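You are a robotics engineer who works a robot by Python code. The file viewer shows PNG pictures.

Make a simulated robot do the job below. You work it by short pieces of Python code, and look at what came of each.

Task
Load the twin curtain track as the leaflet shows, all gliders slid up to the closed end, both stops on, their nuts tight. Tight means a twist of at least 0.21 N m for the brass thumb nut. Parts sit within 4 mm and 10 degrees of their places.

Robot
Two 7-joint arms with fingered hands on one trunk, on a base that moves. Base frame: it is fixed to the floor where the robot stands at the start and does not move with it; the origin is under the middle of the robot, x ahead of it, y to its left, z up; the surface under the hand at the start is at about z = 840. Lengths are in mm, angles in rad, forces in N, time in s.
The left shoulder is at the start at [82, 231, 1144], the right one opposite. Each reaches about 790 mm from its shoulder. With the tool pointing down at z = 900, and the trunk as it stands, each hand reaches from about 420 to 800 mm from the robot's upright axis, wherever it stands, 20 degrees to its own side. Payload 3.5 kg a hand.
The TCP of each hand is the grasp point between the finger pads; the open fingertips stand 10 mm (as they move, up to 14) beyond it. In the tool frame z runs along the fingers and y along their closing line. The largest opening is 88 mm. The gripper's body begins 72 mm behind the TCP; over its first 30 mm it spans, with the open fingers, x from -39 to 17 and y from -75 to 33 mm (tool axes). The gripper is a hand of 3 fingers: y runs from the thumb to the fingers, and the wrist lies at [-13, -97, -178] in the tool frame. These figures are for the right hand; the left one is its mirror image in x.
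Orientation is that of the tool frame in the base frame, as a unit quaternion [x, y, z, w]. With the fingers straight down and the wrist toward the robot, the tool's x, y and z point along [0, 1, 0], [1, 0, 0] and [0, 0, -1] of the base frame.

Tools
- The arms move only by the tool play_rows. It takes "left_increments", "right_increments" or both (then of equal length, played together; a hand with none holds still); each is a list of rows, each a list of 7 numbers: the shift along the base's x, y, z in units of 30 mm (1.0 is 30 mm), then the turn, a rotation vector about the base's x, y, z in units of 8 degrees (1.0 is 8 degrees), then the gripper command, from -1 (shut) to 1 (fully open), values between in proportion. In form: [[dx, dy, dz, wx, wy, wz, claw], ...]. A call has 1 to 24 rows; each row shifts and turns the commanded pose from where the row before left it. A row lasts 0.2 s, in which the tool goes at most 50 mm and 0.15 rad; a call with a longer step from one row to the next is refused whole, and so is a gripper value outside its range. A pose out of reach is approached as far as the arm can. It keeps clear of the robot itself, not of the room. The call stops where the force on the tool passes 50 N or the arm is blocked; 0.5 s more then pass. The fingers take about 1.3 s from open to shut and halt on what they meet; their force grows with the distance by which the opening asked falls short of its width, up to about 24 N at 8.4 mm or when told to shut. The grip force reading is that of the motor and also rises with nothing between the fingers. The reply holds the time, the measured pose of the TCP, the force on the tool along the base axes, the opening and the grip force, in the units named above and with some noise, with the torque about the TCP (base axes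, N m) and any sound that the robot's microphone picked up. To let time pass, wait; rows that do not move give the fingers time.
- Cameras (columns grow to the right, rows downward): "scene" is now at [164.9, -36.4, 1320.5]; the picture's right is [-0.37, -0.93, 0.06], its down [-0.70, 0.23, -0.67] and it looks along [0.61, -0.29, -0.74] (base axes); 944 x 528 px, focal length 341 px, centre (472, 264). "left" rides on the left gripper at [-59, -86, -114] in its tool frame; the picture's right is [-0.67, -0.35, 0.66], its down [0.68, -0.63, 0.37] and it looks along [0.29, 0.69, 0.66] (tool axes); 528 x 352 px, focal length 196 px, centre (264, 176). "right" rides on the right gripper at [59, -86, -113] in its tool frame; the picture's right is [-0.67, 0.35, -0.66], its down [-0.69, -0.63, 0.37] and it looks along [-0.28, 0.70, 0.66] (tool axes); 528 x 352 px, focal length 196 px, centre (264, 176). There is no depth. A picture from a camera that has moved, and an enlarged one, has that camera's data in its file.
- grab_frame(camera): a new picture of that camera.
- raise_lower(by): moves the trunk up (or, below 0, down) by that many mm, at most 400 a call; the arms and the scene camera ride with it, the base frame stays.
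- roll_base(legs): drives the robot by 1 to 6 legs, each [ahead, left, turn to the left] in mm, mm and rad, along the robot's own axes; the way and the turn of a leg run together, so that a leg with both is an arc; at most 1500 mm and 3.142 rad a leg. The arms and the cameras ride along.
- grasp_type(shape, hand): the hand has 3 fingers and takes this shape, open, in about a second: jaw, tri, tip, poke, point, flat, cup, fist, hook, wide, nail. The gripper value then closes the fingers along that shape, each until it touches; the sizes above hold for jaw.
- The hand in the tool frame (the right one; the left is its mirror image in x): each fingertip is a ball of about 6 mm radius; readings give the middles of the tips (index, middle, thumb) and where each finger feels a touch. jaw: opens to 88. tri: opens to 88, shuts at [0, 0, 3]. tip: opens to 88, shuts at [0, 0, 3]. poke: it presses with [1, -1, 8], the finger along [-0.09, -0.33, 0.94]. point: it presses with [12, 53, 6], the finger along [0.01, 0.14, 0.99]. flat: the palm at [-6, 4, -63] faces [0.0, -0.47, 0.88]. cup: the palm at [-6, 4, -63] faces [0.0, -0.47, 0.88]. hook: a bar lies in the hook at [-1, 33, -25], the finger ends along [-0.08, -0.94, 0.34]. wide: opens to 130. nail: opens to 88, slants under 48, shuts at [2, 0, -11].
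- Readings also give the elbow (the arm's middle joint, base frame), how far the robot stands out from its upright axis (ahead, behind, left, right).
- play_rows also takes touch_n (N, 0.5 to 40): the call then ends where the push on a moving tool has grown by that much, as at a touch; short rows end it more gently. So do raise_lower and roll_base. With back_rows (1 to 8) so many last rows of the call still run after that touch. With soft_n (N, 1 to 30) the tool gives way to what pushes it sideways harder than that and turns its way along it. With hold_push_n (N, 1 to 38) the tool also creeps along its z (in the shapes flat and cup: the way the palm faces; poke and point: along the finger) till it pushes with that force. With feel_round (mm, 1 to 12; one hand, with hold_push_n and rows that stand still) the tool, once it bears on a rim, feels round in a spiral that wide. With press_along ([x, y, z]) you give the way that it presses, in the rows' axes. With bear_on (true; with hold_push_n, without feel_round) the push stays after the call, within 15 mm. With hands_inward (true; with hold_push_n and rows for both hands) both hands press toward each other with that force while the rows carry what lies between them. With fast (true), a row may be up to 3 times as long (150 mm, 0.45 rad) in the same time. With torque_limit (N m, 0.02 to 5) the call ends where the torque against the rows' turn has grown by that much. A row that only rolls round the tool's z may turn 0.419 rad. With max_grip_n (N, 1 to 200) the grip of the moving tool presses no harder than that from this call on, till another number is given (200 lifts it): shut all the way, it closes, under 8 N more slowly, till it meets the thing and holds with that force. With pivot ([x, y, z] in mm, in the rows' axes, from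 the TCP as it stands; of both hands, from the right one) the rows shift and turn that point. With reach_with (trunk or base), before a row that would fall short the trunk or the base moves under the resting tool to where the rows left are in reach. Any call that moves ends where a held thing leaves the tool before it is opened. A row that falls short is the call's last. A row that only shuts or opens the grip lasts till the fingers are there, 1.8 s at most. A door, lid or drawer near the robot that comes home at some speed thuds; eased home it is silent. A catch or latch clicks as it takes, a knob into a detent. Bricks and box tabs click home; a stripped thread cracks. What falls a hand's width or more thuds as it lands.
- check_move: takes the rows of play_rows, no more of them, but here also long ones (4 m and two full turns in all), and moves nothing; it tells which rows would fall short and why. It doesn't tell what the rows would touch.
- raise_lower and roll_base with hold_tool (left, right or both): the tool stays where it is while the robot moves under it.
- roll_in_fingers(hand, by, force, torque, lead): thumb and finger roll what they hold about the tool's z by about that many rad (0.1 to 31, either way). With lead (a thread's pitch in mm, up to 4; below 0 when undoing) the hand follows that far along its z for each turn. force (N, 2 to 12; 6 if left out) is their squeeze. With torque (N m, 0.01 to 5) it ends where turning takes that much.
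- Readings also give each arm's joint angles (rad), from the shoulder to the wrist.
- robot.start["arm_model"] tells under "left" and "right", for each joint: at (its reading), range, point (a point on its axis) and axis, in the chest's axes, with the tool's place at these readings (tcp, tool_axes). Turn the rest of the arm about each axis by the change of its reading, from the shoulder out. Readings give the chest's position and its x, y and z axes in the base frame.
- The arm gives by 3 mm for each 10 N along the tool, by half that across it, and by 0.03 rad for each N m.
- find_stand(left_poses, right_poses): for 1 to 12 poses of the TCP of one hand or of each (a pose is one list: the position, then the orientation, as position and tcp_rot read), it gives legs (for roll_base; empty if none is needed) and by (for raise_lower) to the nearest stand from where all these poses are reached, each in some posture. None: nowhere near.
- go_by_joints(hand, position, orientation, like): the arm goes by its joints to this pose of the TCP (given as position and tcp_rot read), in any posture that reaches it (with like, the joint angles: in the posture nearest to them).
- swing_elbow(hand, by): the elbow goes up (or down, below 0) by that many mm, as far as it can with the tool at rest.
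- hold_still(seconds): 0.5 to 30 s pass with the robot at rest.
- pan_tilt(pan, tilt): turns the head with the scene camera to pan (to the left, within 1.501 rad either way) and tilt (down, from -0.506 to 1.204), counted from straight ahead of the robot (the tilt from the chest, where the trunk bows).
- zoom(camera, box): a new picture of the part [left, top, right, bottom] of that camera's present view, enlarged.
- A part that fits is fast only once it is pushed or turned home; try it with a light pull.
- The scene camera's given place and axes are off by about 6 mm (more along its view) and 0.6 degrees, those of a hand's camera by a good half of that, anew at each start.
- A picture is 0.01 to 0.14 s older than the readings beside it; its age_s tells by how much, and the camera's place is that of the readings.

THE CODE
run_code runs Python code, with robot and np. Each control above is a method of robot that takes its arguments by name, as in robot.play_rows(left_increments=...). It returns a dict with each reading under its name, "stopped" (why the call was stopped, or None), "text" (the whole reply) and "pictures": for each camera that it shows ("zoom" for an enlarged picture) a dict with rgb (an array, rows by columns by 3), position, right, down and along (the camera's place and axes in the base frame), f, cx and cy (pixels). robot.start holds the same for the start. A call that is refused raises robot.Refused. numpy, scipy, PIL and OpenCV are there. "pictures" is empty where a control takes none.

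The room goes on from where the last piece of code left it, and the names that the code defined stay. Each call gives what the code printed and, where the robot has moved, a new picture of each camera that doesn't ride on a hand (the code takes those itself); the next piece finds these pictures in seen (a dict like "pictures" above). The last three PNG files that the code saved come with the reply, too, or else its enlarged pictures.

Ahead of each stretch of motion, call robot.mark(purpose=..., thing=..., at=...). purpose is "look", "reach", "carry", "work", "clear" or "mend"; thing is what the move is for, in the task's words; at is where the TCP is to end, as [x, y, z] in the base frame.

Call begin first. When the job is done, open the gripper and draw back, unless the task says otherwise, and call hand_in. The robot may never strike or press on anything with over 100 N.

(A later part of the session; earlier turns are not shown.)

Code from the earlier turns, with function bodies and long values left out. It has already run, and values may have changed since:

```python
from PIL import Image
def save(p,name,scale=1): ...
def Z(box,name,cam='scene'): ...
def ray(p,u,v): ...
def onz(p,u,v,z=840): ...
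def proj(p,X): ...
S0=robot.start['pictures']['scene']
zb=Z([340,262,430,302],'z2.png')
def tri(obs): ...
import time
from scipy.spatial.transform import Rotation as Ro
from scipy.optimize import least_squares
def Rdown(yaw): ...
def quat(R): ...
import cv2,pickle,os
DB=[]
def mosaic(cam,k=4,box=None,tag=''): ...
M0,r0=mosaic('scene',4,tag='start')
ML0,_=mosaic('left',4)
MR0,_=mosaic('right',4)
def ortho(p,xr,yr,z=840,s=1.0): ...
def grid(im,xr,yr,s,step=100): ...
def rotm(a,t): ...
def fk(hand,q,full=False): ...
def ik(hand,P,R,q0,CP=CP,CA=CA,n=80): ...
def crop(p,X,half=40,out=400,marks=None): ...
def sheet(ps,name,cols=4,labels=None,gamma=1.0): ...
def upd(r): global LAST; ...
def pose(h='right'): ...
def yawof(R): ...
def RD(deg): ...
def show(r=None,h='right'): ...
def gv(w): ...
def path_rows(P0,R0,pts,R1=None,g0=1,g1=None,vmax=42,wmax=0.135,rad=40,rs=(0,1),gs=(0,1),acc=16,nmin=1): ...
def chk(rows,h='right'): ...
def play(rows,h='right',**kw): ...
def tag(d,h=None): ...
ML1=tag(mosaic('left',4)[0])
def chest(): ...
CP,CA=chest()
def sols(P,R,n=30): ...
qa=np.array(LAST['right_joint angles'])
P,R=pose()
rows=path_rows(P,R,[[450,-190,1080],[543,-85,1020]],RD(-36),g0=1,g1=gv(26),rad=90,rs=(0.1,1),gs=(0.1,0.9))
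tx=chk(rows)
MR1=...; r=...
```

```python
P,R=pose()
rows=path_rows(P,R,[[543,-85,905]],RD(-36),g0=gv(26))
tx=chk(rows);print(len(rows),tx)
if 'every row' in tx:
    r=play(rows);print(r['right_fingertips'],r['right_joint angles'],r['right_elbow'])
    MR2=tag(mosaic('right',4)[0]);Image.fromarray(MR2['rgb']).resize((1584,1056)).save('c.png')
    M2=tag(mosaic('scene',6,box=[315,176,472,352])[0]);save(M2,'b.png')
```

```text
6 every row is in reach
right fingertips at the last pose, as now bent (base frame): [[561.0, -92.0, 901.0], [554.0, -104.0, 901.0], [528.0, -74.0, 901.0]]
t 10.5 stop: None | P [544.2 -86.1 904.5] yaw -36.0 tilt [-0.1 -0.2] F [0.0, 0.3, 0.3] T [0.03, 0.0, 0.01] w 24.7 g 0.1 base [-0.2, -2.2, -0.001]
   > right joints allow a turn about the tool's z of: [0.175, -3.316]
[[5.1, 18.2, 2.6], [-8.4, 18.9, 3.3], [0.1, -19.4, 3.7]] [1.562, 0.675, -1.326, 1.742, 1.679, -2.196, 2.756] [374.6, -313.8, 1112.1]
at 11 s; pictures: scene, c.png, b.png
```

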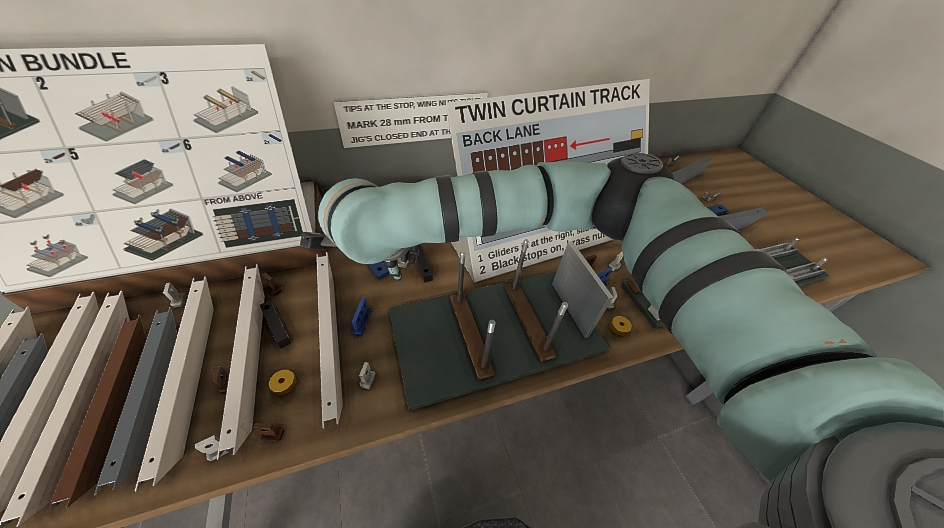

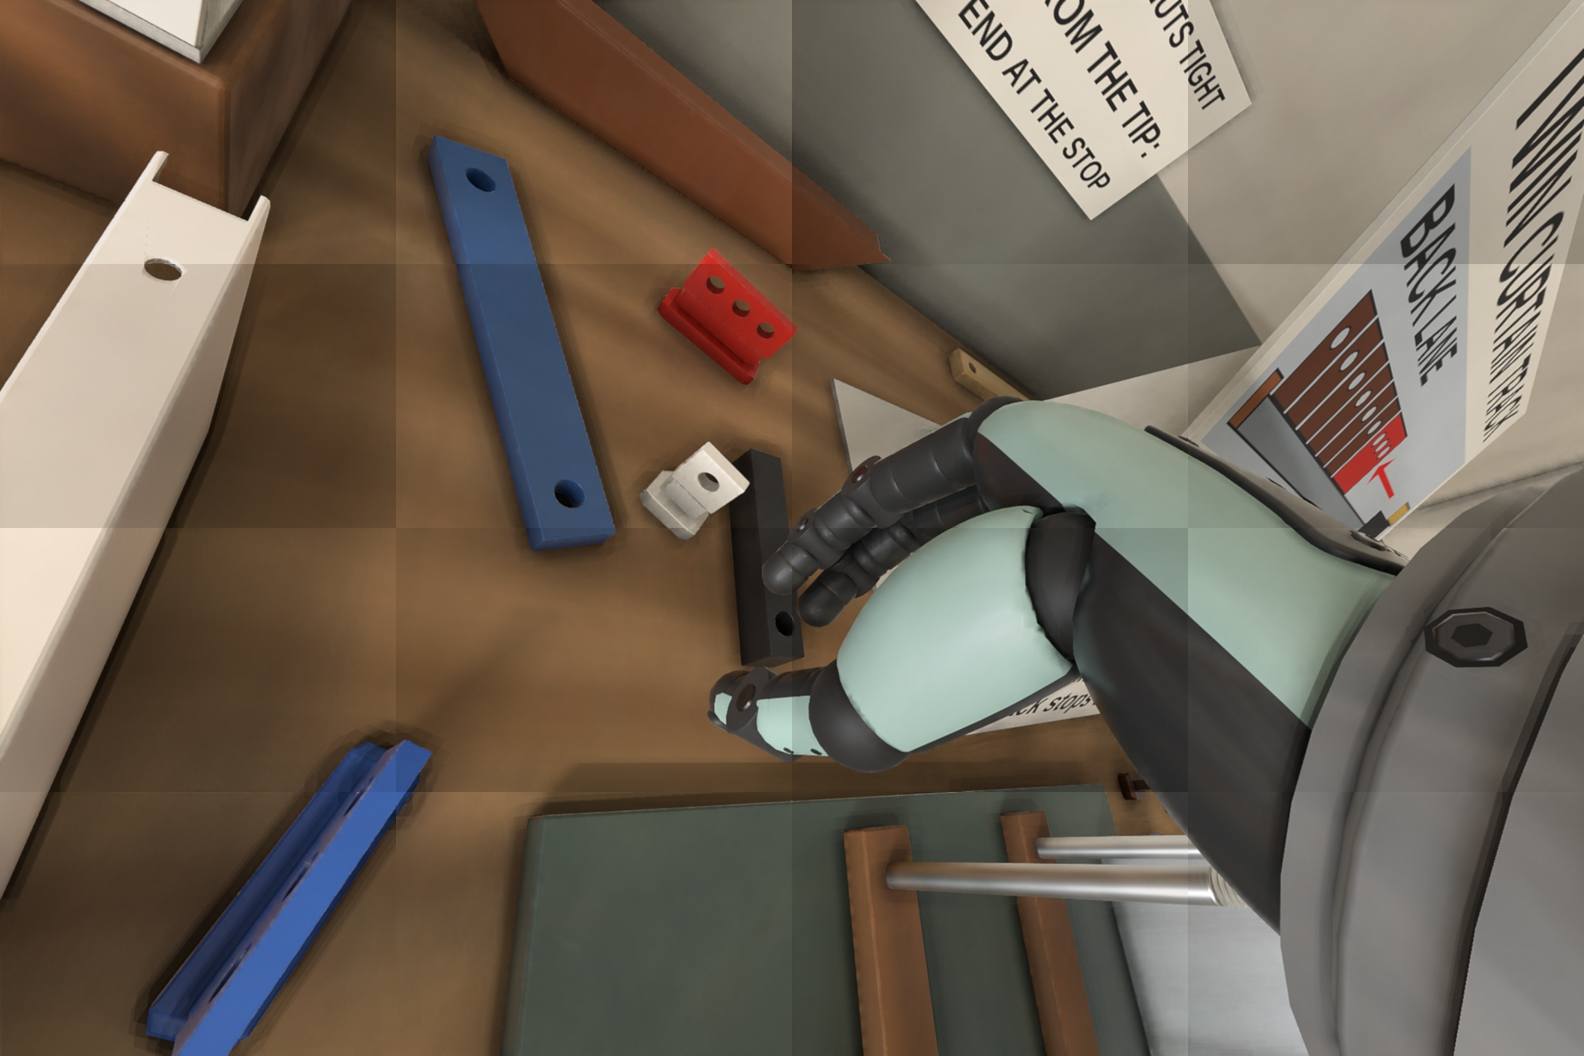

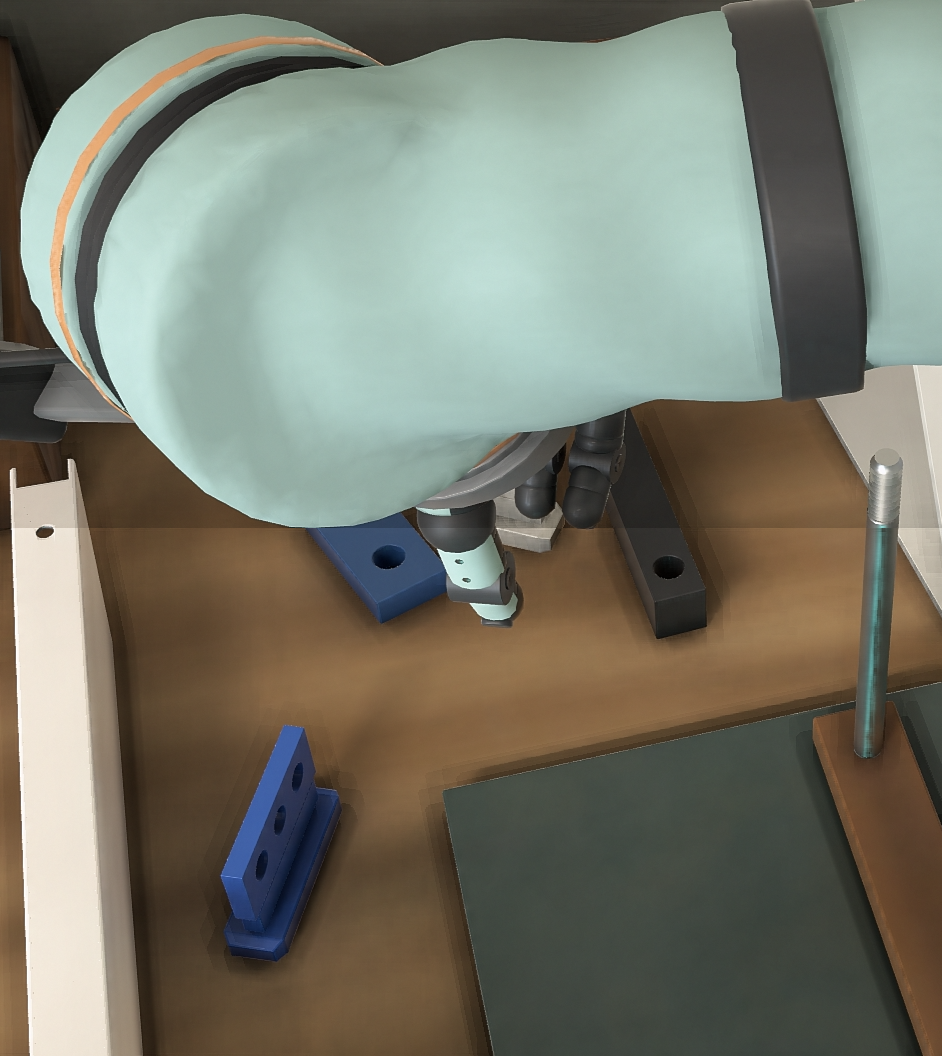

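```python
def pv(p,u,v,s): return (p,u*s,v*s)
k=4/3
# sheet corners (rough) to get planes
c1=[tri([(S0,448,109),pv(MR1,1128,261,k)])[0],onz(S0,470,281,840),onz(S0,646,229,840)]
c2=[tri([(S0,333,98),pv(ML0,497,241,2)])[0],tri([(S0,342,148),pv(MR1,573,44,k)])[0],tri([pv(MR2,1091,219,k),pv(MR1,945,325,k)])[0],tri([pv(MR2,1251,103,k),pv(MR1,1051,248,k)])[0]]
c3=[tri([(S0,314,240),pv(ML1,1182,60,k),pv(MR1,216,368,k)])[0],tri([(S0,262,43),pv(ML0,398,266,2)])[0],onz(ML1,785*k,458*k,885)]
print(c1,c2,c3,sep='\n')
```

```text
[array([ 668.17, -208.43, 1100.3 ]), array([ 522.07, -207.99,  840.  ]), array([ 534.65, -631.65,  840.  ])]
[array([ 827.6 ,  -53.04, 1058.22]), array([856.98, -49.07, 951.67]), array([ 826.71, -346.99,  966.23]), array([ 824.91, -344.13, 1056.43])]
[array([657.48,  38.39, 893.3 ]), array([ 780.83,   22.99, 1155.52]), array([694.35, 459.88, 885.  ])]
at 11 s; pictures: none, as the robot has not moved
```

```python
def unit(v): v=np.array(v,float);return v/np.linalg.norm(v)
def rect(p,O,ex,ey,w,h,s):
    U,V=np.meshgrid((np.arange(int(w*s))+0.5)/s,(np.arange(int(h*s))+0.5)/s)
    P=np.array(O)+U[...,None]*np.array(ex)+V[...,None]*np.array(ey)
    dep=(P-p['position'])@np.array(p['along'])
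    uv=(proj(p,P)-0.5).astype(np.float32);uv[dep<10]=-100
    return cv2.remap(p['rgb'],uv[...,0],uv[...,1],cv2.INTER_LINEAR)
PL={}
ex=unit([12.6,-424,0]);up=unit([0.26,0.008,0.96]);PL['curt']=(np.array([522,-208,840.])+up*320-ex*20,ex,-up,470,330)
ex=unit([-0.07,-1,0]);up=np.array([0,0,1.]);PL['sign']=(np.array([850,-20,1075.]),ex,-up,380,140)
ex=unit([-0.075,-1,0]);up=unit([0.43,-0.03,0.9]);PL['bund']=(np.array([690,470,890.])+up*310,ex,-up,450,320)
names=['M0','ML0','MR0','ML1','MR1','MR2']
ims=[]
for pn,(O,ex,ey,w,h) in PL.items():
    ims.append(np.hstack([cv2.resize(rect(globals()[n],O,ex,ey,w,h,1),(300,220)) for n in names]))
Image.fromarray(np.vstack(ims)).save('a.png')
```

```text
at 11 s; pictures: a.png
```

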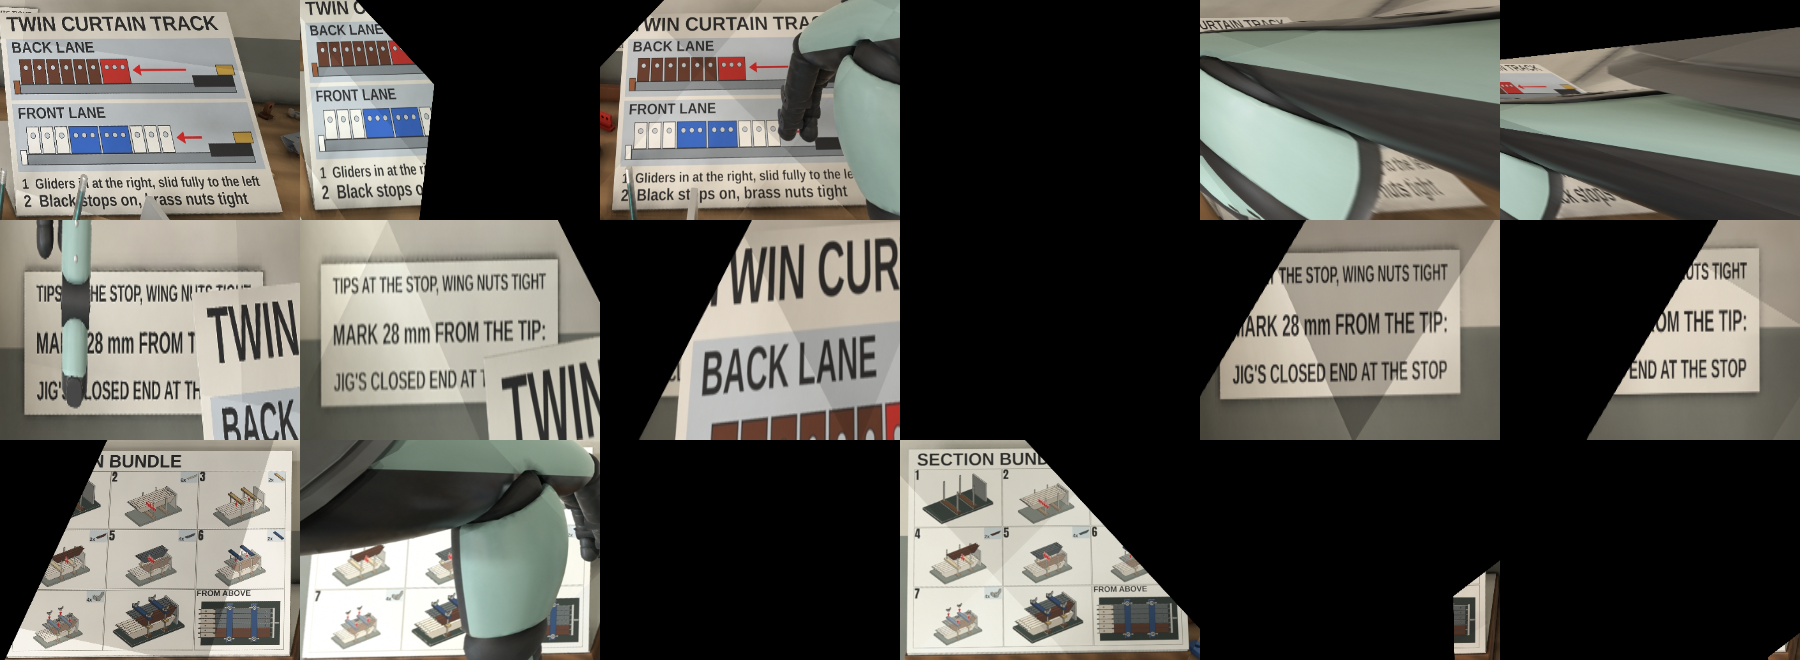

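```python
ex=unit([12.6,-424,0]);up=unit([146,4,260]);PL['curt']=(np.array([522,-208,840.])+up*320-ex*20,ex,-up,470,330)
sift=cv2.SIFT_create(4000)
SC=2.0
REF={}
def gray(a): return cv2.cvtColor(a,cv2.COLOR_RGB2GRAY)
def setref(key,pn,p):
    O,ex,ey,w,h=PL[pn];g=gray(rect(p,O,ex,ey,w,h,SC));kp,de=sift.detectAndCompute(g,None)
    cs=cv2.goodFeaturesToTrack(g,120,0.03,28,blockSize=9).reshape(-1,2).round().astype(int)
    cs=[c for c in cs if 24<c[0]<g.shape[1]-24 and 24<c[1]<g.shape[0]-24]
    REF[key]=(pn,p,g,kp,de,cs)
OBS={}  # feature -> {picture index: uv}
def idx(p): return [i for i,d in enumerate(DB) if d is p][0]
def match(key,p):
    pn,p0,g0,kp0,de0,cs=REF[key];O,ex,ey,w,h=PL[pn]
    if p is p0: return 0
    g=gray(rect(p,O,ex,ey,w,h,SC));kp,de=sift.detectAndCompute(g,None)
    if de is None or len(kp)<10:return 0
    ms=[a for a,b in cv2.BFMatcher().knnMatch(de0,de,k=2) if a.distance<0.8*b.distance and np.linalg.norm(np.subtract(kp0[a.queryIdx].pt,kp[a.trainIdx].pt))<90]
    if len(ms)<12:return 0
    H,m=cv2.findHomography(np.float32([kp0[a.queryIdx].pt for a in ms]),np.float32([kp[a.trainIdx].pt for a in ms]),cv2.RANSAC,2.0)
    if H is None or m.sum()<12:return 0
    gw=cv2.warpPerspective(g,H,g0.shape[::-1],flags=cv2.INTER_LINEAR|cv2.WARP_INVERSE_MAP);n=0
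    for j,(u,v) in enumerate(cs):
        T=g0[v-16:v+17,u-16:u+17];S=gw[v-20:v+21,u-20:u+21]
        if S.min()==0:continue
        c=cv2.matchTemplate(S,T,cv2.TM_CCOEFF_NORMED);_,mx,_,(a,b)=cv2.minMaxLoc(c)
        if mx<0.88 or not(1<a<7 and 1<b<7):continue
        da=0.5*(c[b,a-1]-c[b,a+1])/(c[b,a-1]-2*c[b,a]+c[b,a+1]);db=0.5*(c[b-1,a]-c[b+1,a])/(c[b-1,a]-2*c[b,a]+c[b+1,a])
        q=H@np.array([u+a-4+da,v+b-4+db,1]);q=q[:2]/q[2]
        o=OBS.setdefault((key,j),{});o[idx(p0)]=proj(p0,O+ex*(u+.5)/SC+ey*(v+.5)/SC);o[idx(p)]=proj(p,O+ex*(q[0]+.5)/SC+ey*(q[1]+.5)/SC);n+=1
    return n
setref('curt','curt',M0);setref('sign','sign',ML0);setref('sign2','sign',MR1);setref('bund','bund',M0)
for key in REF: print(key,[(n,match(key,globals()[n])) for n in names])
# round holes on level faces
def circ(p,X,r,search=14,s=8,sign=1,ret=False):
    hw=search+r+4;im=rect(p,np.array(X)+[hw,hw,0],[0,-1,0],[-1,0,0],2*hw,2*hw,s)
    g=cv2.GaussianBlur(im.astype(np.float32),(0,0),1.5)
    gx=cv2.Sobel(g,cv2.CV_32F,1,0);gy=cv2.Sobel(g,cv2.CV_32F,0,1)
    best=None
    for rr in np.arange(r*0.85,r*1.151,0.125):
        n=int(rr*s)+3;yy,xx=np.mgrid[-n:n+1,-n:n+1];d=np.hypot(xx,yy)+1e-9;wv=np.exp(-(d-rr*s)**2/2);wv/=wv.sum()
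        a=gx.sum(2);b=gy.sum(2);mag=np.hypot(a,b)+1e-6;sc=np.sqrt(mag)/mag
        c=sign*(cv2.filter2D(a*sc,-1,(wv*xx/d).astype(np.float32))+cv2.filter2D(b*sc,-1,(wv*yy/d).astype(np.float32)))
        m=int((hw-search)*s);c[:m]=-1e9;c[-m:]=-1e9;c[:,:m]=-1e9;c[:,-m:]=-1e9
        _,mx,_,loc=cv2.minMaxLoc(c)
        if best is None or mx>best[0]:best=(mx,loc,rr)
    mx,(u,v),rr=best;Xc=np.array(X)+[hw-(v+.5)/s,hw-(u+.5)/s,0]
    im=im.copy();cv2.circle(im,(u,v),int(rr*s),(0,255,0),1)
    return Xc,rr,mx,im
HO=dict(blue1=([598,-56,848],4.5),blue2=([715,-21,848],4.5),stop1=([562,-134,855],4.5),ch1=([612,33,875],3.2),nut1=([433,109,851],4),nut2=([350,-407,851],4),ch1b=([366,48,875],3.2))
ims=[];HC={}
for hn,(X,r_) in HO.items():
    row=[]
    for n in names:
        Xc,rr,mx,im=circ(globals()[n],X,r_);HC[hn,n]=Xc;im=cv2.resize(im,(200,200));cv2.putText(im,'%s %s %.1f'%(hn,n,rr),(2,14),0,0.45,(255,255,0),1);row.append(im)
    ims.append(np.hstack(row))
Image.fromarray(np.vstack(ims)).save('a.png')
```

```text
curt [('M0', 0), ('ML0', 64), ('MR0', 100), ('ML1', 0), ('MR1', 21), ('MR2', 42)]
sign [('M0', 28), ('ML0', 0), ('MR0', 0), ('ML1', 0), ('MR1', 36), ('MR2', 12)]
sign2 [('M0', 26), ('ML0', 37), ('MR0', 0), ('ML1', 0), ('MR1', 0), ('MR2', 19)]
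bund [('M0', 0), ('ML0', 21), ('MR0', 0), ('ML1', 61), ('MR1', 0), ('MR2', 0)]
at 11 s; pictures: a.png
```

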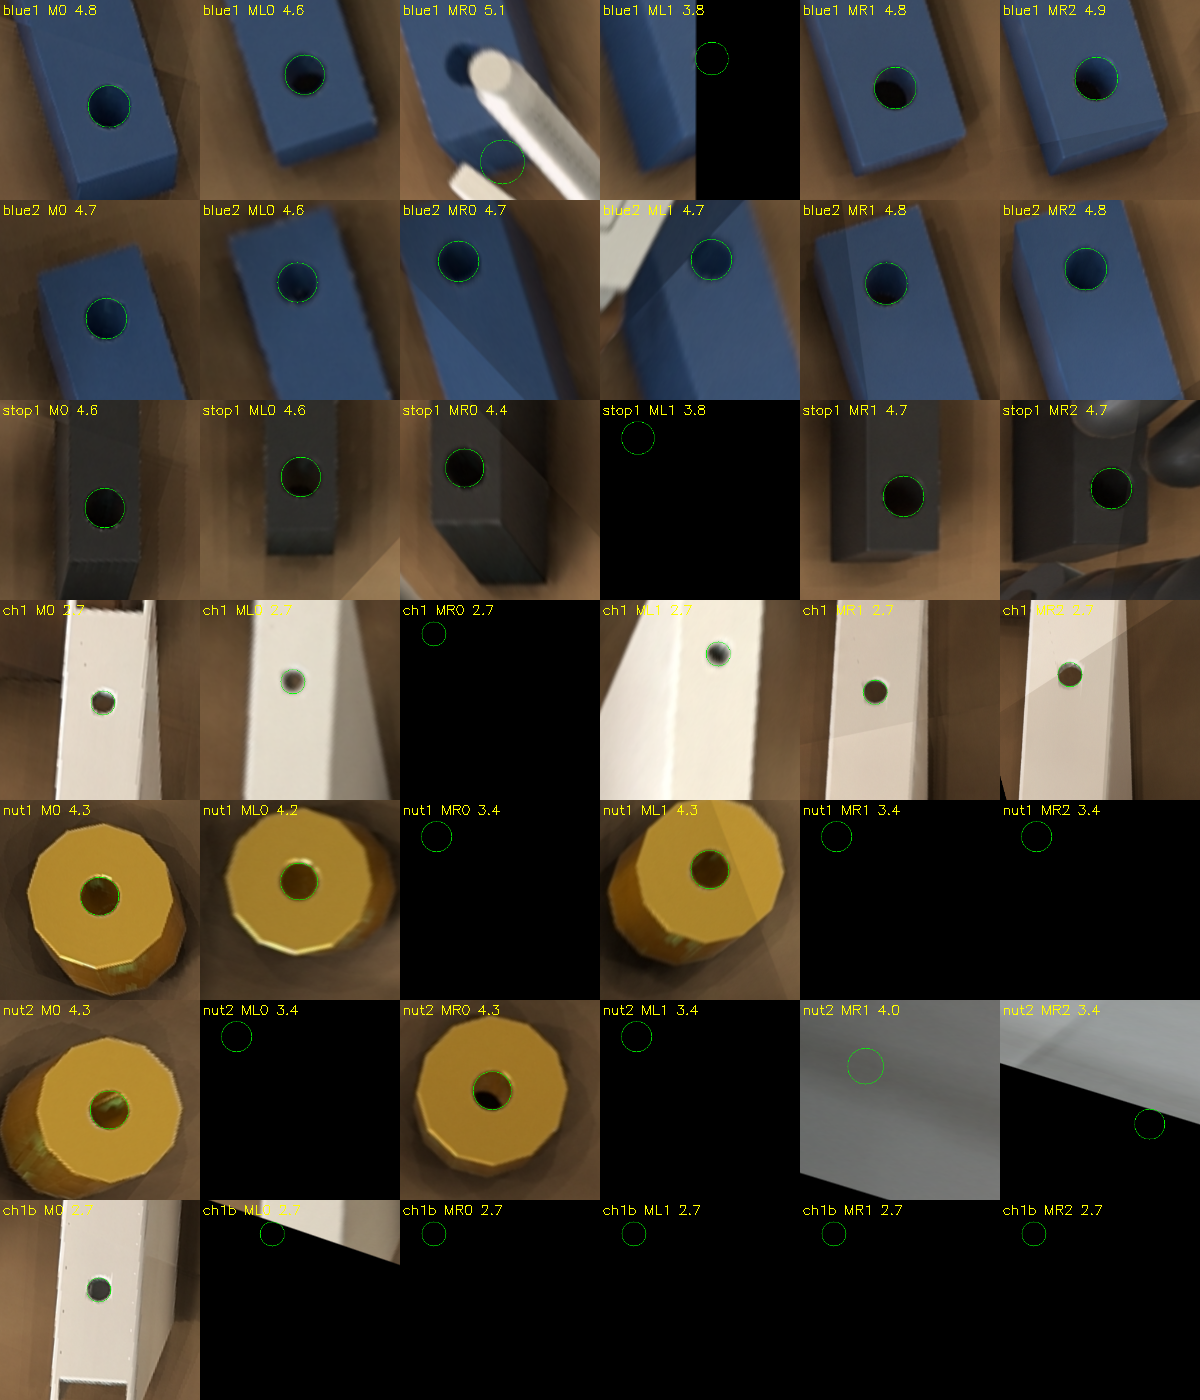

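```python
good=dict(blue1=['M0','ML0','MR1','MR2'],blue2=names,stop1=['M0','ML0','MR0','MR1','MR2'],ch1=['M0','ML0','ML1','MR1','MR2'],nut1=['M0','ML0','ML1'],nut2=['M0','MR0'])
for hn,ns in good.items():
    for n in ns: OBS.setdefault(('hole',hn),{})[idx(globals()[n])]=proj(globals()[n],HC[hn,n])
from scipy.sparse import lil_matrix
CAL={c:np.zeros(6) for c in ('scene','left','right')}
def camR(p): 
    M=np.array([p['right'],p['down'],p['along']],float).T;U,_,V=np.linalg.svd(M);return U@V
def corr(p,c=None,extra=None):
    c=CAL[p['cam']] if c is None else c
    if extra is not None:c=c+extra
    M=camR(p);q=dict(p);q['position']=np.array(p['position'])+M@c[:3];M2=M@Ro.from_rotvec(c[3:]/1000).as_matrix()
    q['right'],q['down'],q['along']=M2.T;return q
KNOWN=[]  # (picture index, X, uv, sigma mm)
def BA(sp=0.25,sr=0.7,verbose=True):
    global XF,EX
    feats=[f for f,o in OBS.items() if len(o)>=2];cams=['scene','left','right'];nP=len(DB)
    X0=np.array([tri([(corr(DB[i]),*uv) for i,uv in OBS[f].items()])[0] for f in feats])
    fi=np.array([j for j,f in enumerate(feats) for i in OBS[f]]);pi=np.array([i for f in feats for i in OBS[f]]);uv=np.array([u for f in feats for u in OBS[f].values()])
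    wt=np.array([3.0 if f[0]=='hole' else 0.7 for f in feats for i in OBS[f]])
    Ms=np.array([camR(d) for d in DB]);Ps=np.array([d['position'] for d in DB]);ci=np.array([cams.index(d['cam']) for d in DB])
    K=np.array([[d['f'],d['cx'],d['cy']] for d in DB])
    sig=np.array([[3.5,3.5,6,7,7,7],[2,2,3.5,4,4,4],[2,2,3.5,4,4,4]])
    def res(x):
        c=x[:18].reshape(3,6);e=x[18:18+6*nP].reshape(nP,6);X=x[18+6*nP:].reshape(-1,3);t=c[ci]+e
        Pp=Ps+np.einsum('nij,nj->ni',Ms,t[:,:3]);Mp=Ms@Ro.from_rotvec(t[:,3:]/1000).as_matrix()
        Y=np.einsum('nji,nj->ni',Mp[pi],X[fi]-Pp[pi])
        r=(Y[:,:2]/Y[:,2:]-(uv-K[pi,1:])/K[pi,:1])*1000*wt[:,None]
        rk=[]
        for i,Xk,u,s in KNOWN:
            y=Mp[i].T@(Xk-Pp[i]);rk+=list((y[:2]-(np.array(u)-K[i,1:])/K[i,0]*y[2])/s)
        return np.r_[r.ravel(),(c/sig).ravel(),(e/np.array([sp]*3+[sr]*3)).ravel(),rk]
    x0=np.r_[np.concatenate([CAL[c] for c in cams]),np.zeros(6*nP),X0.ravel()];n=len(fi)
    S=lil_matrix((len(res(x0)),len(x0)),dtype=int)
    for k in range(n):
        for a in (2*k,2*k+1):
            S[a,6*ci[pi[k]]:6*ci[pi[k]]+6]=1;S[a,18+6*pi[k]:24+6*pi[k]]=1;S[a,18+6*nP+3*fi[k]:21+6*nP+3*fi[k]]=1
    for k in range(18+6*nP):S[2*n+k,k]=1
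    for k,(i,*_) in enumerate(KNOWN):
        for a in (0,1): S[2*n+18+6*nP+2*k+a,6*ci[i]:6*ci[i]+6]=1;S[2*n+18+6*nP+2*k+a,18+6*i:24+6*i]=1
    from scipy.optimize._numdiff import approx_derivative,group_columns
    import scipy.sparse as ss,scipy.sparse.linalg as sl
    S=S.tocsr();grp=group_columns(S);x=x0
    for it in range(12):
        r=res(x);J=approx_derivative(res,x,sparsity=(S,grp),abs_step=1e-3,method='2-point')
        w=np.ones(len(r));w[:2*n]=1/np.sqrt(1+(r[:2*n]/(1.0 if it>2 else 5))**2)
        Jw=ss.diags(w)@J;Hs=(Jw.T@Jw+1e-9*ss.eye(len(x))).tocsc();x=x-sl.spsolve(Hs,Jw.T@(w*r))
    r=res(x)
    for j,c in enumerate(cams):CAL[c]=x[6*j:6*j+6]
    EX=x[18:18+6*nP].reshape(nP,6);XF=dict(zip(feats,x[18+6*nP:].reshape(-1,3)))
    if verbose:
        cov=sl.splu(Hs).solve(np.eye(len(x),18))[:18];sd=np.sqrt(np.diag(cov)).reshape(3,6)
        for j,c in enumerate(cams):print(c,CAL[c],'+-',sd[j])
        print('median resid',np.median(np.abs(r[:2*n])),'per picture rms',np.sqrt((EX**2).mean(0)),'known',r[2*n+18+6*nP:])
        for f in feats:
            if f[0]=='hole':print(f[1],XF[f])
BA();print(EX)
def tips(p,h='right'):
    s=p['st'];R=Ro.from_quat(s[h+'_tcp_rot']).as_matrix();return np.array(s[h+'_position'])+np.array(s[h+'_fingertips'])@R.T
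def drawtips(p,X=None,half=35,out=500,h='right'):
    T=tips(p,h);q=crop(corr(p),T.mean(0) if X is None else X,half,out)
    for t_ in T:
        uv=proj(q,t_);d=np.linalg.norm(t_-q['position']);cv2.circle(q['rgb'],tuple((uv*16-8).astype(int)),int(6*16*q['f']/((t_-q['position'])@q['along'])),(255,0,0),1,cv2.LINE_AA,4)
    return q
TT=[drawtips(MR2),drawtips(M2),drawtips(MR0,tips(MR0)[0]),drawtips(M0,tips(M0)[0]),drawtips(M0,tips(M0)[2]),drawtips(M0,tips(M0,'left')[0],h='left')]
sheet(TT,'a.png',3,gamma=0.6)
```

```text
scene [-2.05  1.04 -5.15  5.35 -2.85 -3.  ] +- [1.07 1.33 1.65 1.42 1.16 1.24]
left [-2.02  1.99 -4.88 -4.53  0.58  5.67] +- [1.27 1.02 1.48 0.98 1.28 1.09]
right [-0.47  2.25  3.21 -0.48 -7.09  0.93] +- [1.23 0.93 1.4  1.13 1.06 1.06]
median resid 0.03149854985505865 per picture rms [0.09 0.16 0.31 0.39 0.23 0.3 ] known []
blue1 [598.18 -53.46 850.64]
blue2 [713.59 -17.25 850.32]
stop1 [ 561.   -130.69  858.5 ]
ch1 [609.5   37.1  880.56]
nut1 [431.36 112.6  856.45]
nut2 [ 348.07 -404.29  856.92]
[[-0.01  0.01 -0.01  0.05 -0.03 -0.03]
 [-0.16 -0.03 -0.18  0.62 -0.28  0.02]
 [-0.04  0.14  0.1  -0.22 -0.24 -0.19]
 [ 0.13  0.06  0.15 -0.76  0.3   0.15]
 [-0.07 -0.33  0.5  -0.06 -0.27  0.64]
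 [ 0.1   0.23 -0.59  0.26  0.29 -0.42]
 [ 0.    0.    0.    0.    0.    0.  ]]
at 11 s; pictures: a.png
```

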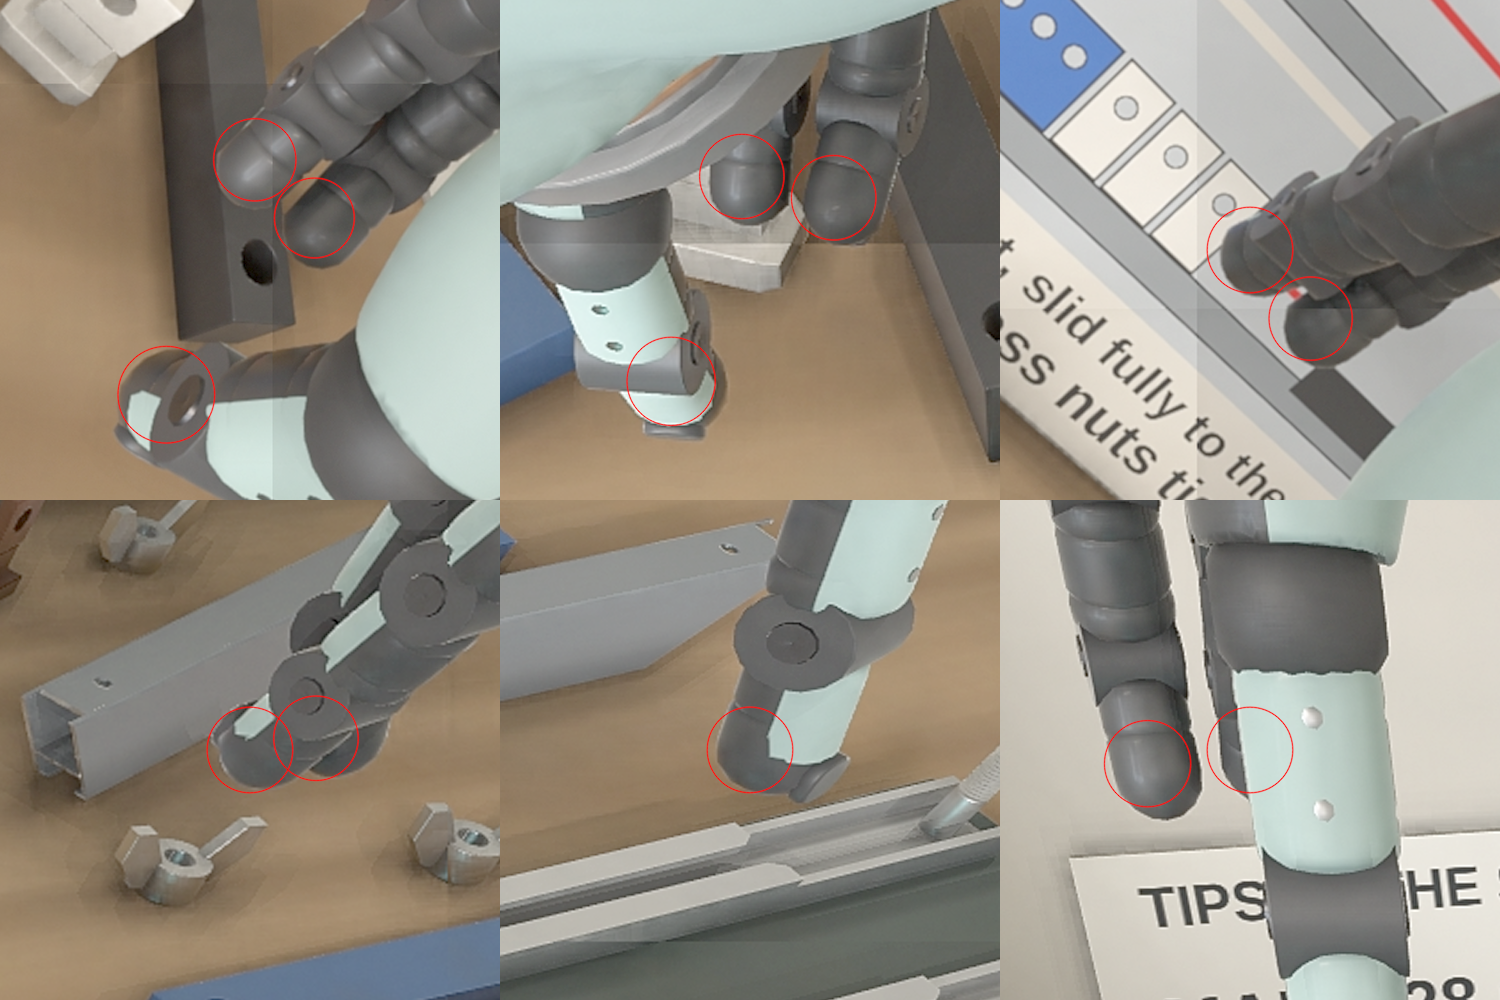

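```python
def back(q,p,u,v):
    # pixel of a crop q -> pixel of its source picture p
    return np.array([(u-q['cx'])/q['f']*p['f']+p['cx'],(v-q['cy'])/q['f']*p['f']+p['cy']])
KNOWN=[(idx(MR2),tips(MR2)[0],back(TT[0],MR2,256,166),1.0),(idx(MR2),tips(MR2)[1],back(TT[0],MR2,321,229),1.0),
(idx(M2),tips(M2)[0],back(TT[1],M2,246,188),1.2),(idx(M2),tips(M2)[1],back(TT[1],M2,338,207),1.2),(idx(M0),tips(M0)[2],back(TT[4],M0,256,255),1.2),(idx(M0),tips(M0,'left')[1],back(TT[5],M0,154,272),1.2)]
for hn in ('blue1','stop1'):
    X=XF['hole',hn];Xc,rr,mx,im=circ(corr(M2),X,4.6,search=4);print(hn,Xc-X,rr);OBS['hole',hn][idx(M2)]=proj(corr(M2),Xc)
BA()
def cc(p):
    i=[i for i,d in enumerate(DB) if d is p]
    return corr(p,extra=EX[i[0]] if i and i[0]<len(EX) else None)
Q=[crop(cc(p),[542,-81,859],28,600) for p in (M0,MR1,MR2,ML0,MR0)]+[crop(corr(dict(zb,cam='scene')),[542,-81,859],28,600)]
sheet(Q,'a.png',3)
```

```text
blue1 [-0.21  0.04  0.  ] 4.785000000000003
stop1 [-0.21 -0.09  0.  ] 4.535000000000002
scene [-2.97  0.3  -5.02  5.59 -2.53 -2.54] +- [0.72 0.78 0.9  1.32 1.05 1.13]
left [-2.89  1.59 -4.28 -4.14  0.53  5.89] +- [0.71 0.64 0.8  0.93 1.22 1.04]
right [-0.72  1.09  3.1  -0.89 -6.38  1.49] +- [0.51 0.5  0.75 1.1  0.99 0.95]
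median resid 0.03685195592540991 per picture rms [0.09 0.17 0.34 0.44 0.18 0.32] known [-0.12 -0.03 -0.98 -0.82  0.11 -0.53  0.1  -0.27 -0.02 -0.02 -0.17 -0.31]
blue1 [599.26 -53.08 850.94]
blue2 [714.78 -16.96 850.63]
stop1 [ 561.98 -130.31  858.87]
ch1 [610.7   37.43 880.86]
nut1 [432.45 113.07 856.8 ]
nut2 [ 348.78 -403.63  857.48]
at 11 s; pictures: a.png
```

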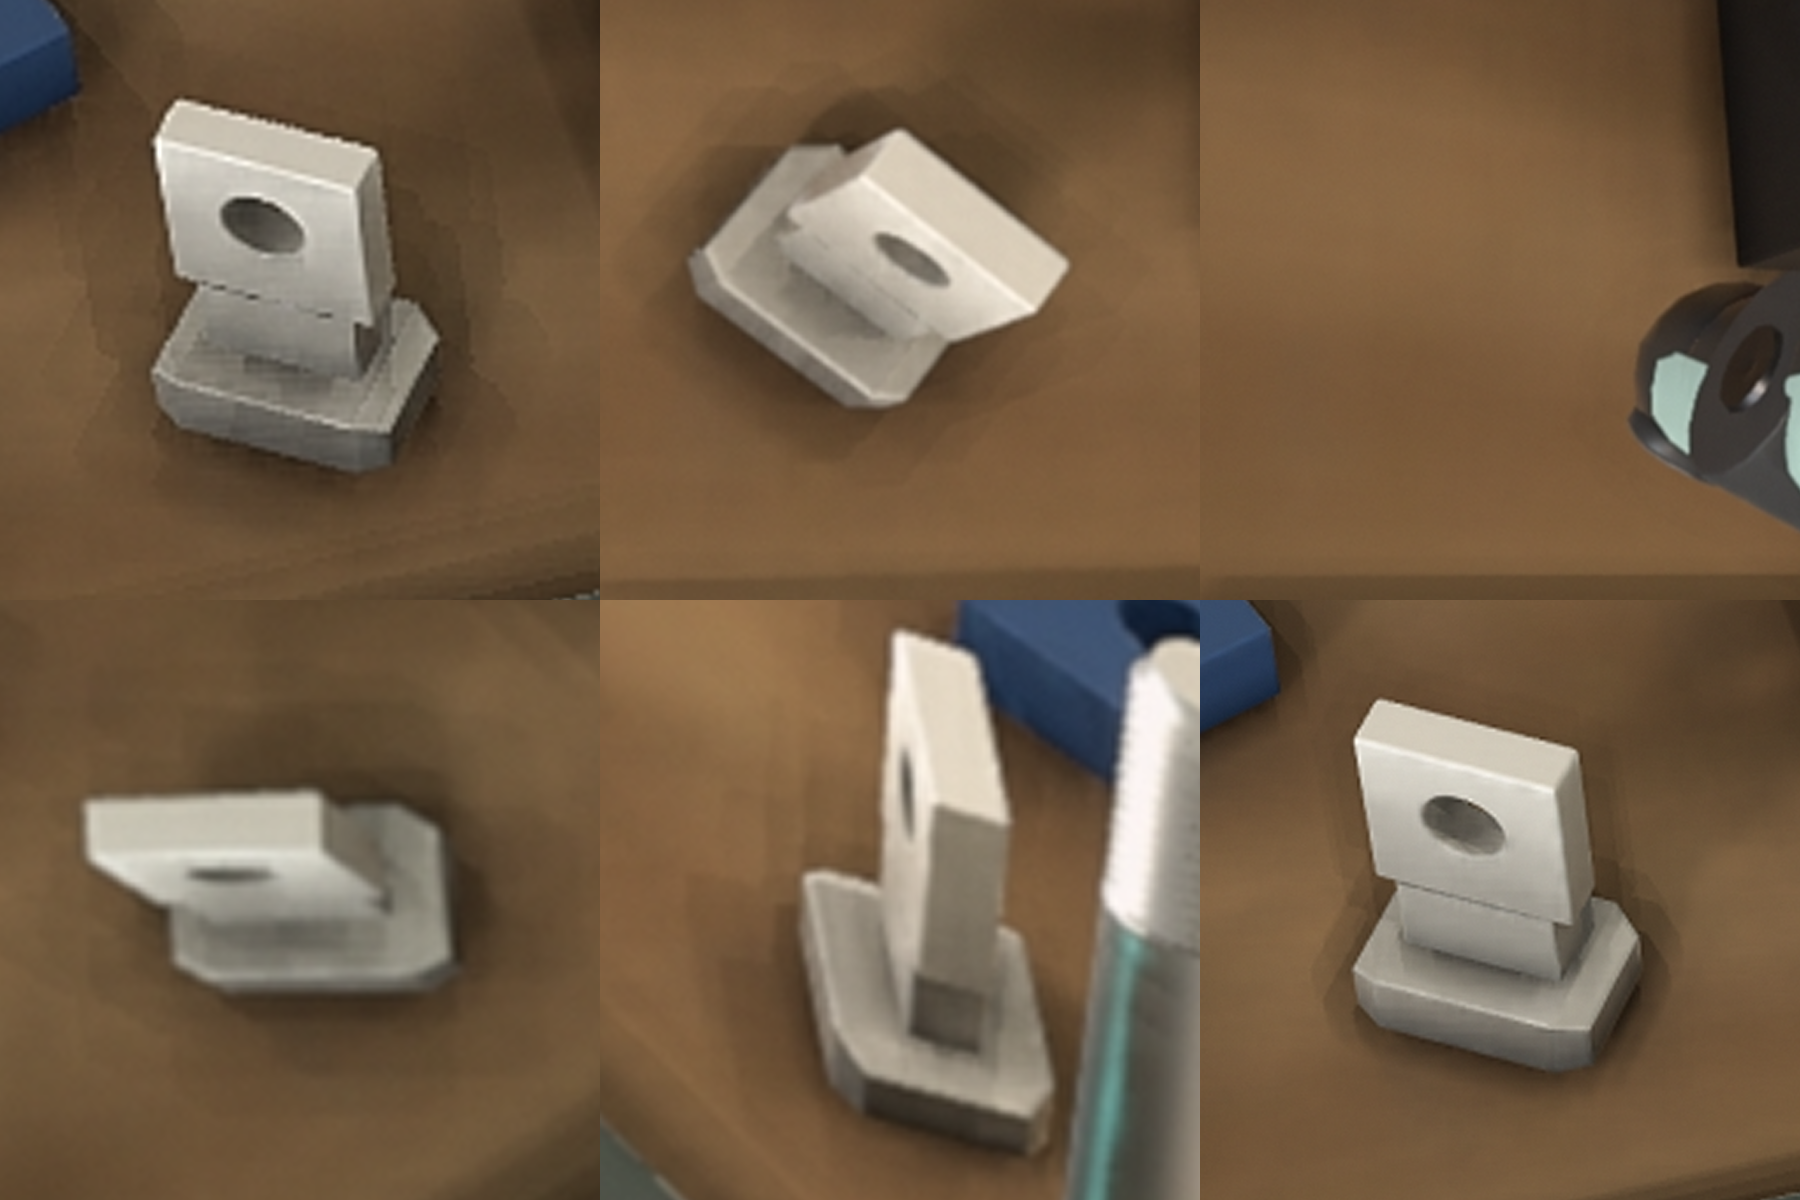

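```python
def gpts(d):
    Lf,Wf,Hf,ch,Ln,Tn,Hn,Lt,Tt,H=d;P={}
    # local: a along the tab (+ = 'right'), b across (+ = 'back')
    for sa,na in((-1,'l'),(1,'r')):
        for sb,nb in((-1,'f'),(1,'b')):
            P['top'+na+nb]=[sa*Lt/2,sb*Tt/2,H];P['tab'+na+nb]=[sa*Lt/2,sb*Tt/2,Hn];P['neck'+na+nb]=[sa*Ln/2,sb*Tn/2,Hf]
            for nz,z in(('T',Hf),('B',0)):
                P['e'+nz+na+nb]=[sa*Lf/2,sb*(Wf/2-ch),z];P['s'+nz+na+nb]=[sa*(Lf/2-ch),sb*Wf/2,z]
    return P
def gR(yaw): # yaw = direction of the tab's normal ('back'), as the hand's yaw
    c,s=np.cos(np.radians(yaw)),np.sin(np.radians(yaw));return np.array([[s,-c,0],[c,s,0],[0,0,1.]]).T
ob=[(5,'toplf',155,140),(5,'toplb',180,100),(5,'toprb',378,150),(5,'toprf',356,190),(5,'tablf',178,277),(5,'tabrf',371,325),(5,'necklf',204,338),(5,'neckrf',359,380),(5,'neckrb',387,345),
(5,'eTlf',155,368),(5,'sTlf',173,386),(5,'sTrf',360,431),(5,'eTrf',390,429),(5,'eTrb',440,338),(5,'sTrb',421,305),(5,'eBlf',157,405),(5,'sBlf',176,423),(5,'sBrf',361,470),(5,'eBrf',390,466),(5,'eBrb',438,375),
(1,'toplf',262,175),(1,'toplb',300,128),(1,'toprb',470,263),(1,'toprf',434,311),(1,'eTlf',103,248),(1,'eBlf',90,258),(1,'sBlf',94,288),(1,'sBrf',250,406),
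(4,'toplf',293,32),(4,'toplb',372,55),(4,'toprb',408,223),(4,'toprf',332,205),(4,'eBrf',264,512),(4,'eBrb',430,553),(4,'neckrf',310,435),(4,'neckrb',380,452),(3,'toplf',88,258),(3,'toplb',84,200),(3,'toprb',320,191),(3,'toprf',322,251)]
def rs(x):
    P=gpts(x[4:]);R=gR(x[3]);return np.concatenate([proj(Q[i],x[:3]+R@np.array(P[n]))-[u,v] for i,n,u,v in ob])
s=least_squares(rs,[542,-81,840,-36,23,15,5,2,16,4,16,20,5,36],loss='soft_l1');print(s.x,np.abs(s.fun).mean(),np.abs(s.fun).max())
Xn=onz(cc(MR2),676*4/3,500*4/3,845);print(Xn)
Q2=[crop(cc(p),Xn+[0,0,14],32,600) for p in (MR2,M2)];sheet(Q2,'a.png',2)
```

```text
[546.43 -80.44 841.13 -36.7   23.34  16.07   6.3    2.06  15.45   4.99  15.77  19.73   5.15  35.52] 2.4714177163431037 11.398224391492136
[609.97 -95.1  845.  ]
at 11 s; pictures: a.png
```

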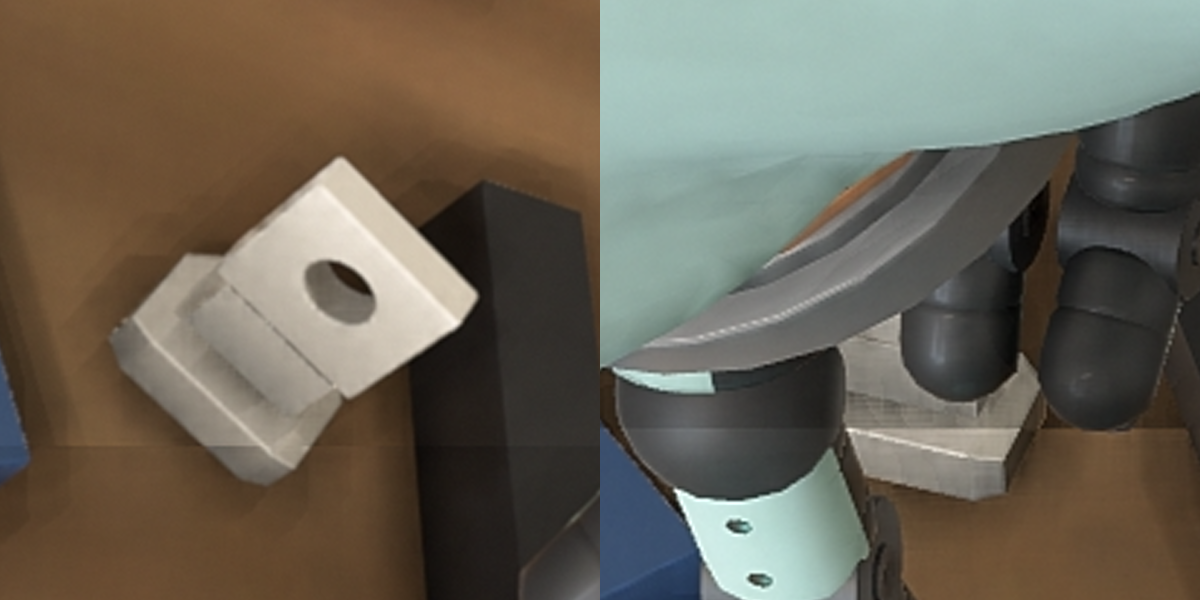

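```python
from scipy.ndimage import map_coordinates
class Model:
    def __init__(s,prisms,circles=(),step=0.6):
        s.planes=[];P=[];T=[]
        def seg(a,b):
            a,b=np.array(a,float),np.array(b,float);L=np.linalg.norm(b-a);n=max(2,int(L/step))
            for u in (np.arange(n)+.5)/n:P.append(a+(b-a)*u);T.append((b-a)/L)
        for poly,z0,z1 in prisms:
            pl=[[0,0,1,z1],[0,0,-1,-z0]];n=len(poly)
            for i in range(n):
                a,b=poly[i],poly[(i+1)%n];nn=unit([b[1]-a[1],a[0]-b[0],0]);pl.append([*nn,nn[:2]@np.array(a)])
                seg([*a,z0],[*b,z0]);seg([*a,z1],[*b,z1]);seg([*a,z0],[*a,z1])
            s.planes.append(np.array(pl,float))
        for c,e1,e2,r in circles:
            for t in np.linspace(0,2*np.pi,int(2*np.pi*r/step),endpoint=False):
                P.append(np.array(c)+r*(np.cos(t)*np.array(e1)+np.sin(t)*np.array(e2)));T.append(-np.sin(t)*np.array(e1)+np.cos(t)*np.array(e2))
        s.P=np.array(P);s.T=np.array(T)
    def vis(s,cam):
        D=cam-s.P;v=np.ones(len(s.P),bool)
        for pl in s.planes:
            num=(pl[:,3]-0.06)[None]-s.P@pl[:,:3].T;den=D@pl[:,:3].T
            with np.errstate(all='ignore'):t=num/den
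            t0=np.where(den<0,t,0).max(1).clip(0);t1=np.where(den>0,t,1).min(1)
            v&=~(t0<t1)
        return v
def rectp(a,b,ca=0,cb=0): return [(ca-a/2,cb-b/2),(ca+a/2,cb-b/2),(ca+a/2,cb+b/2),(ca-a/2,cb+b/2)]
def octp(a,b,c): a/=2;b/=2;return [(-a+c,-b),(a-c,-b),(a,-b+c),(a,b-c),(a-c,b),(-a+c,b),(-a,b-c),(-a,-b+c)]
def glider(L=23.6,holes=(0,),hz=27.3,hr=4):
    return Model([(octp(L,16,2),0,6.3),(rectp(L-8,5),6.3,16),(rectp(L-3.8,5.1),16,35.8)],[([h,sb*2.55,hz],[1,0,0],[0,0,1],hr) for h in holes for sb in(-1,1)])
GS=glider()
def grads(q,sg):
    g=cv2.GaussianBlur(np.log(q['rgb'].astype(np.float32)+25),(0,0),sg)
    return cv2.Sobel(g,cv2.CV_32F,1,0)/8,cv2.Sobel(g,cv2.CV_32F,0,1)/8
def samp(G_,uv,n):
    m=(uv-0.5).astype(np.float32).reshape(-1,uv.shape[-2],2)
    a=cv2.remap(G_[0],m[...,0],m[...,1],cv2.INTER_LINEAR).reshape(*uv.shape[:-1],3);b=cv2.remap(G_[1],m[...,0],m[...,1],cv2.INTER_LINEAR).reshape(*uv.shape[:-1],3)
    return np.abs(a*n[...,:1]+b*n[...,1:]).sum(-1),np.abs(a*n[...,1:]-b*n[...,:1]).sum(-1)
def edges(m,q,X,R,v=None):
    if v is None:v=m.vis(R.T@(q['position']-X))
    W=X+m.P[v]@R.T;uv=proj(q,W);t=proj(q,W+0.1*m.T[v]@R.T)-uv;l=np.linalg.norm(t,axis=1,keepdims=True)+1e-9
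    return uv,np.c_[-t[:,1],t[:,0]]/l,v,l[:,0]
def score(m,qs,Gs,X,R,vs):
    tot=0
    for q,G_,v in zip(qs,Gs,vs):
        uv,n,_,l=edges(m,q,X,R,v);a,b=samp(G_,uv,n);tot+=(np.sqrt(np.clip(a-0.7*b,0,None)+1e-4)*l).sum()/l.sum()
    return tot
from scipy.optimize import minimize
def fit(m,ps,X,R,free=(0,1,5),rng_=5,yr=10,half=30,out=420,c=(0,0,18),name='fit.png',coarse=True,prior=None,sgs=(0.45,0.22),gamma=0.7,show_=True):
    """X,R: pose of the model; free: which of (dx,dy,dz, rx,ry,rz) in the model's own axes"""
    X=np.array(X,float);c=np.array(c,float);qs=[crop(p,X+R@c,half,out) for p in ps];ppm=out/2/half
    def ap(x,X,R):
        d=np.zeros(6);d[list(free)]=x;R2=R@Ro.from_rotvec(d[3:]/15).as_matrix();return X+R@c+R@d[:3]-R2@c,R2
    if coarse:
        Gs=[grads(q,0.6*ppm) for q in qs];best=(-1,)
        g=np.arange(-rng_,rng_+.01,0.7);OX,OY=np.meshgrid(g,g);off=np.c_[OX.ravel(),OY.ravel(),0*OX.ravel()]@R.T
        for dy in np.arange(-yr,yr+.01,2.5):
            R2=R@Ro.from_euler('z',dy,degrees=True).as_matrix();tot=0
            for q,G_ in zip(qs,Gs):
                uv,n,v,l=edges(m,q,X,R2);du=proj(q,X+R@c+off)-proj(q,X+R@c)
                a,b=samp(G_,uv[None]+du[:,None],n[None]);tot=tot+(np.sqrt(np.clip(a-0.7*b,0,None)+1e-4)*l).sum(1)/l.sum()
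            j=np.argmax(tot)
            if tot[j]>best[0]:best=(tot[j],X+off[j],R2)
        _,X,R=best
    for sg in sgs:
        Gs=[grads(q,sg*ppm) for q in qs];vs=[m.vis(R.T@(q['position']-X)) for q in qs];n=len(free)
        def f(x):
            X2,R2=ap(x,X,R);return -score(m,qs,Gs,X2,R2,vs)+(prior(X2,R2) if prior else 0)
        s=minimize(f,np.zeros(n),method='Nelder-Mead',options=dict(initial_simplex=np.r_[np.zeros((1,n)),np.eye(n)*sg*1.2],xatol=0.02,fatol=1e-5,maxiter=600))
        X,R=ap(s.x,X,R)
    ov=[overlay(m,q,X,R,gamma) for q in qs]
    if show_:sheet(ov,name,len(ov))
    return X,R,-s.fun/len(qs),ov
def overlay(m,q,X,R,gamma=0.7):
    q=dict(q);im=(255*(q['rgb']/255.)**gamma).astype(np.uint8);uv=edges(m,q,X,R)[0]
    for u,v in uv:cv2.circle(im,(int(u*16-8),int(v*16-8)),14,(0,255,0),-1,cv2.LINE_AA,4)
    q['rgb']=im;return q
ZT=840.8
t=time.time()
X,R,sc,ov1=fit(GS,[cc(M0),cc(MR1),cc(MR0)],[546,-80,ZT],gR(-36),free=(0,1,2,5),show_=False);print(X,yawof(R),sc)
X,R,sc,ov2=fit(GS,[cc(MR2),cc(M2)],[610,-95,ZT],gR(-36),show_=False);print(X,yawof(R),sc,time.time()-t)
sheet(ov1+ov2,'a.png',3)
```

```text
[546.3  -80.47 841.08] -36.59064928029299 0.3635151880218623
[608.62 -95.75 840.8 ] -35.85006497136623 0.26307848530203476 1.791147232055664
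at 11 s; pictures: a.png
```

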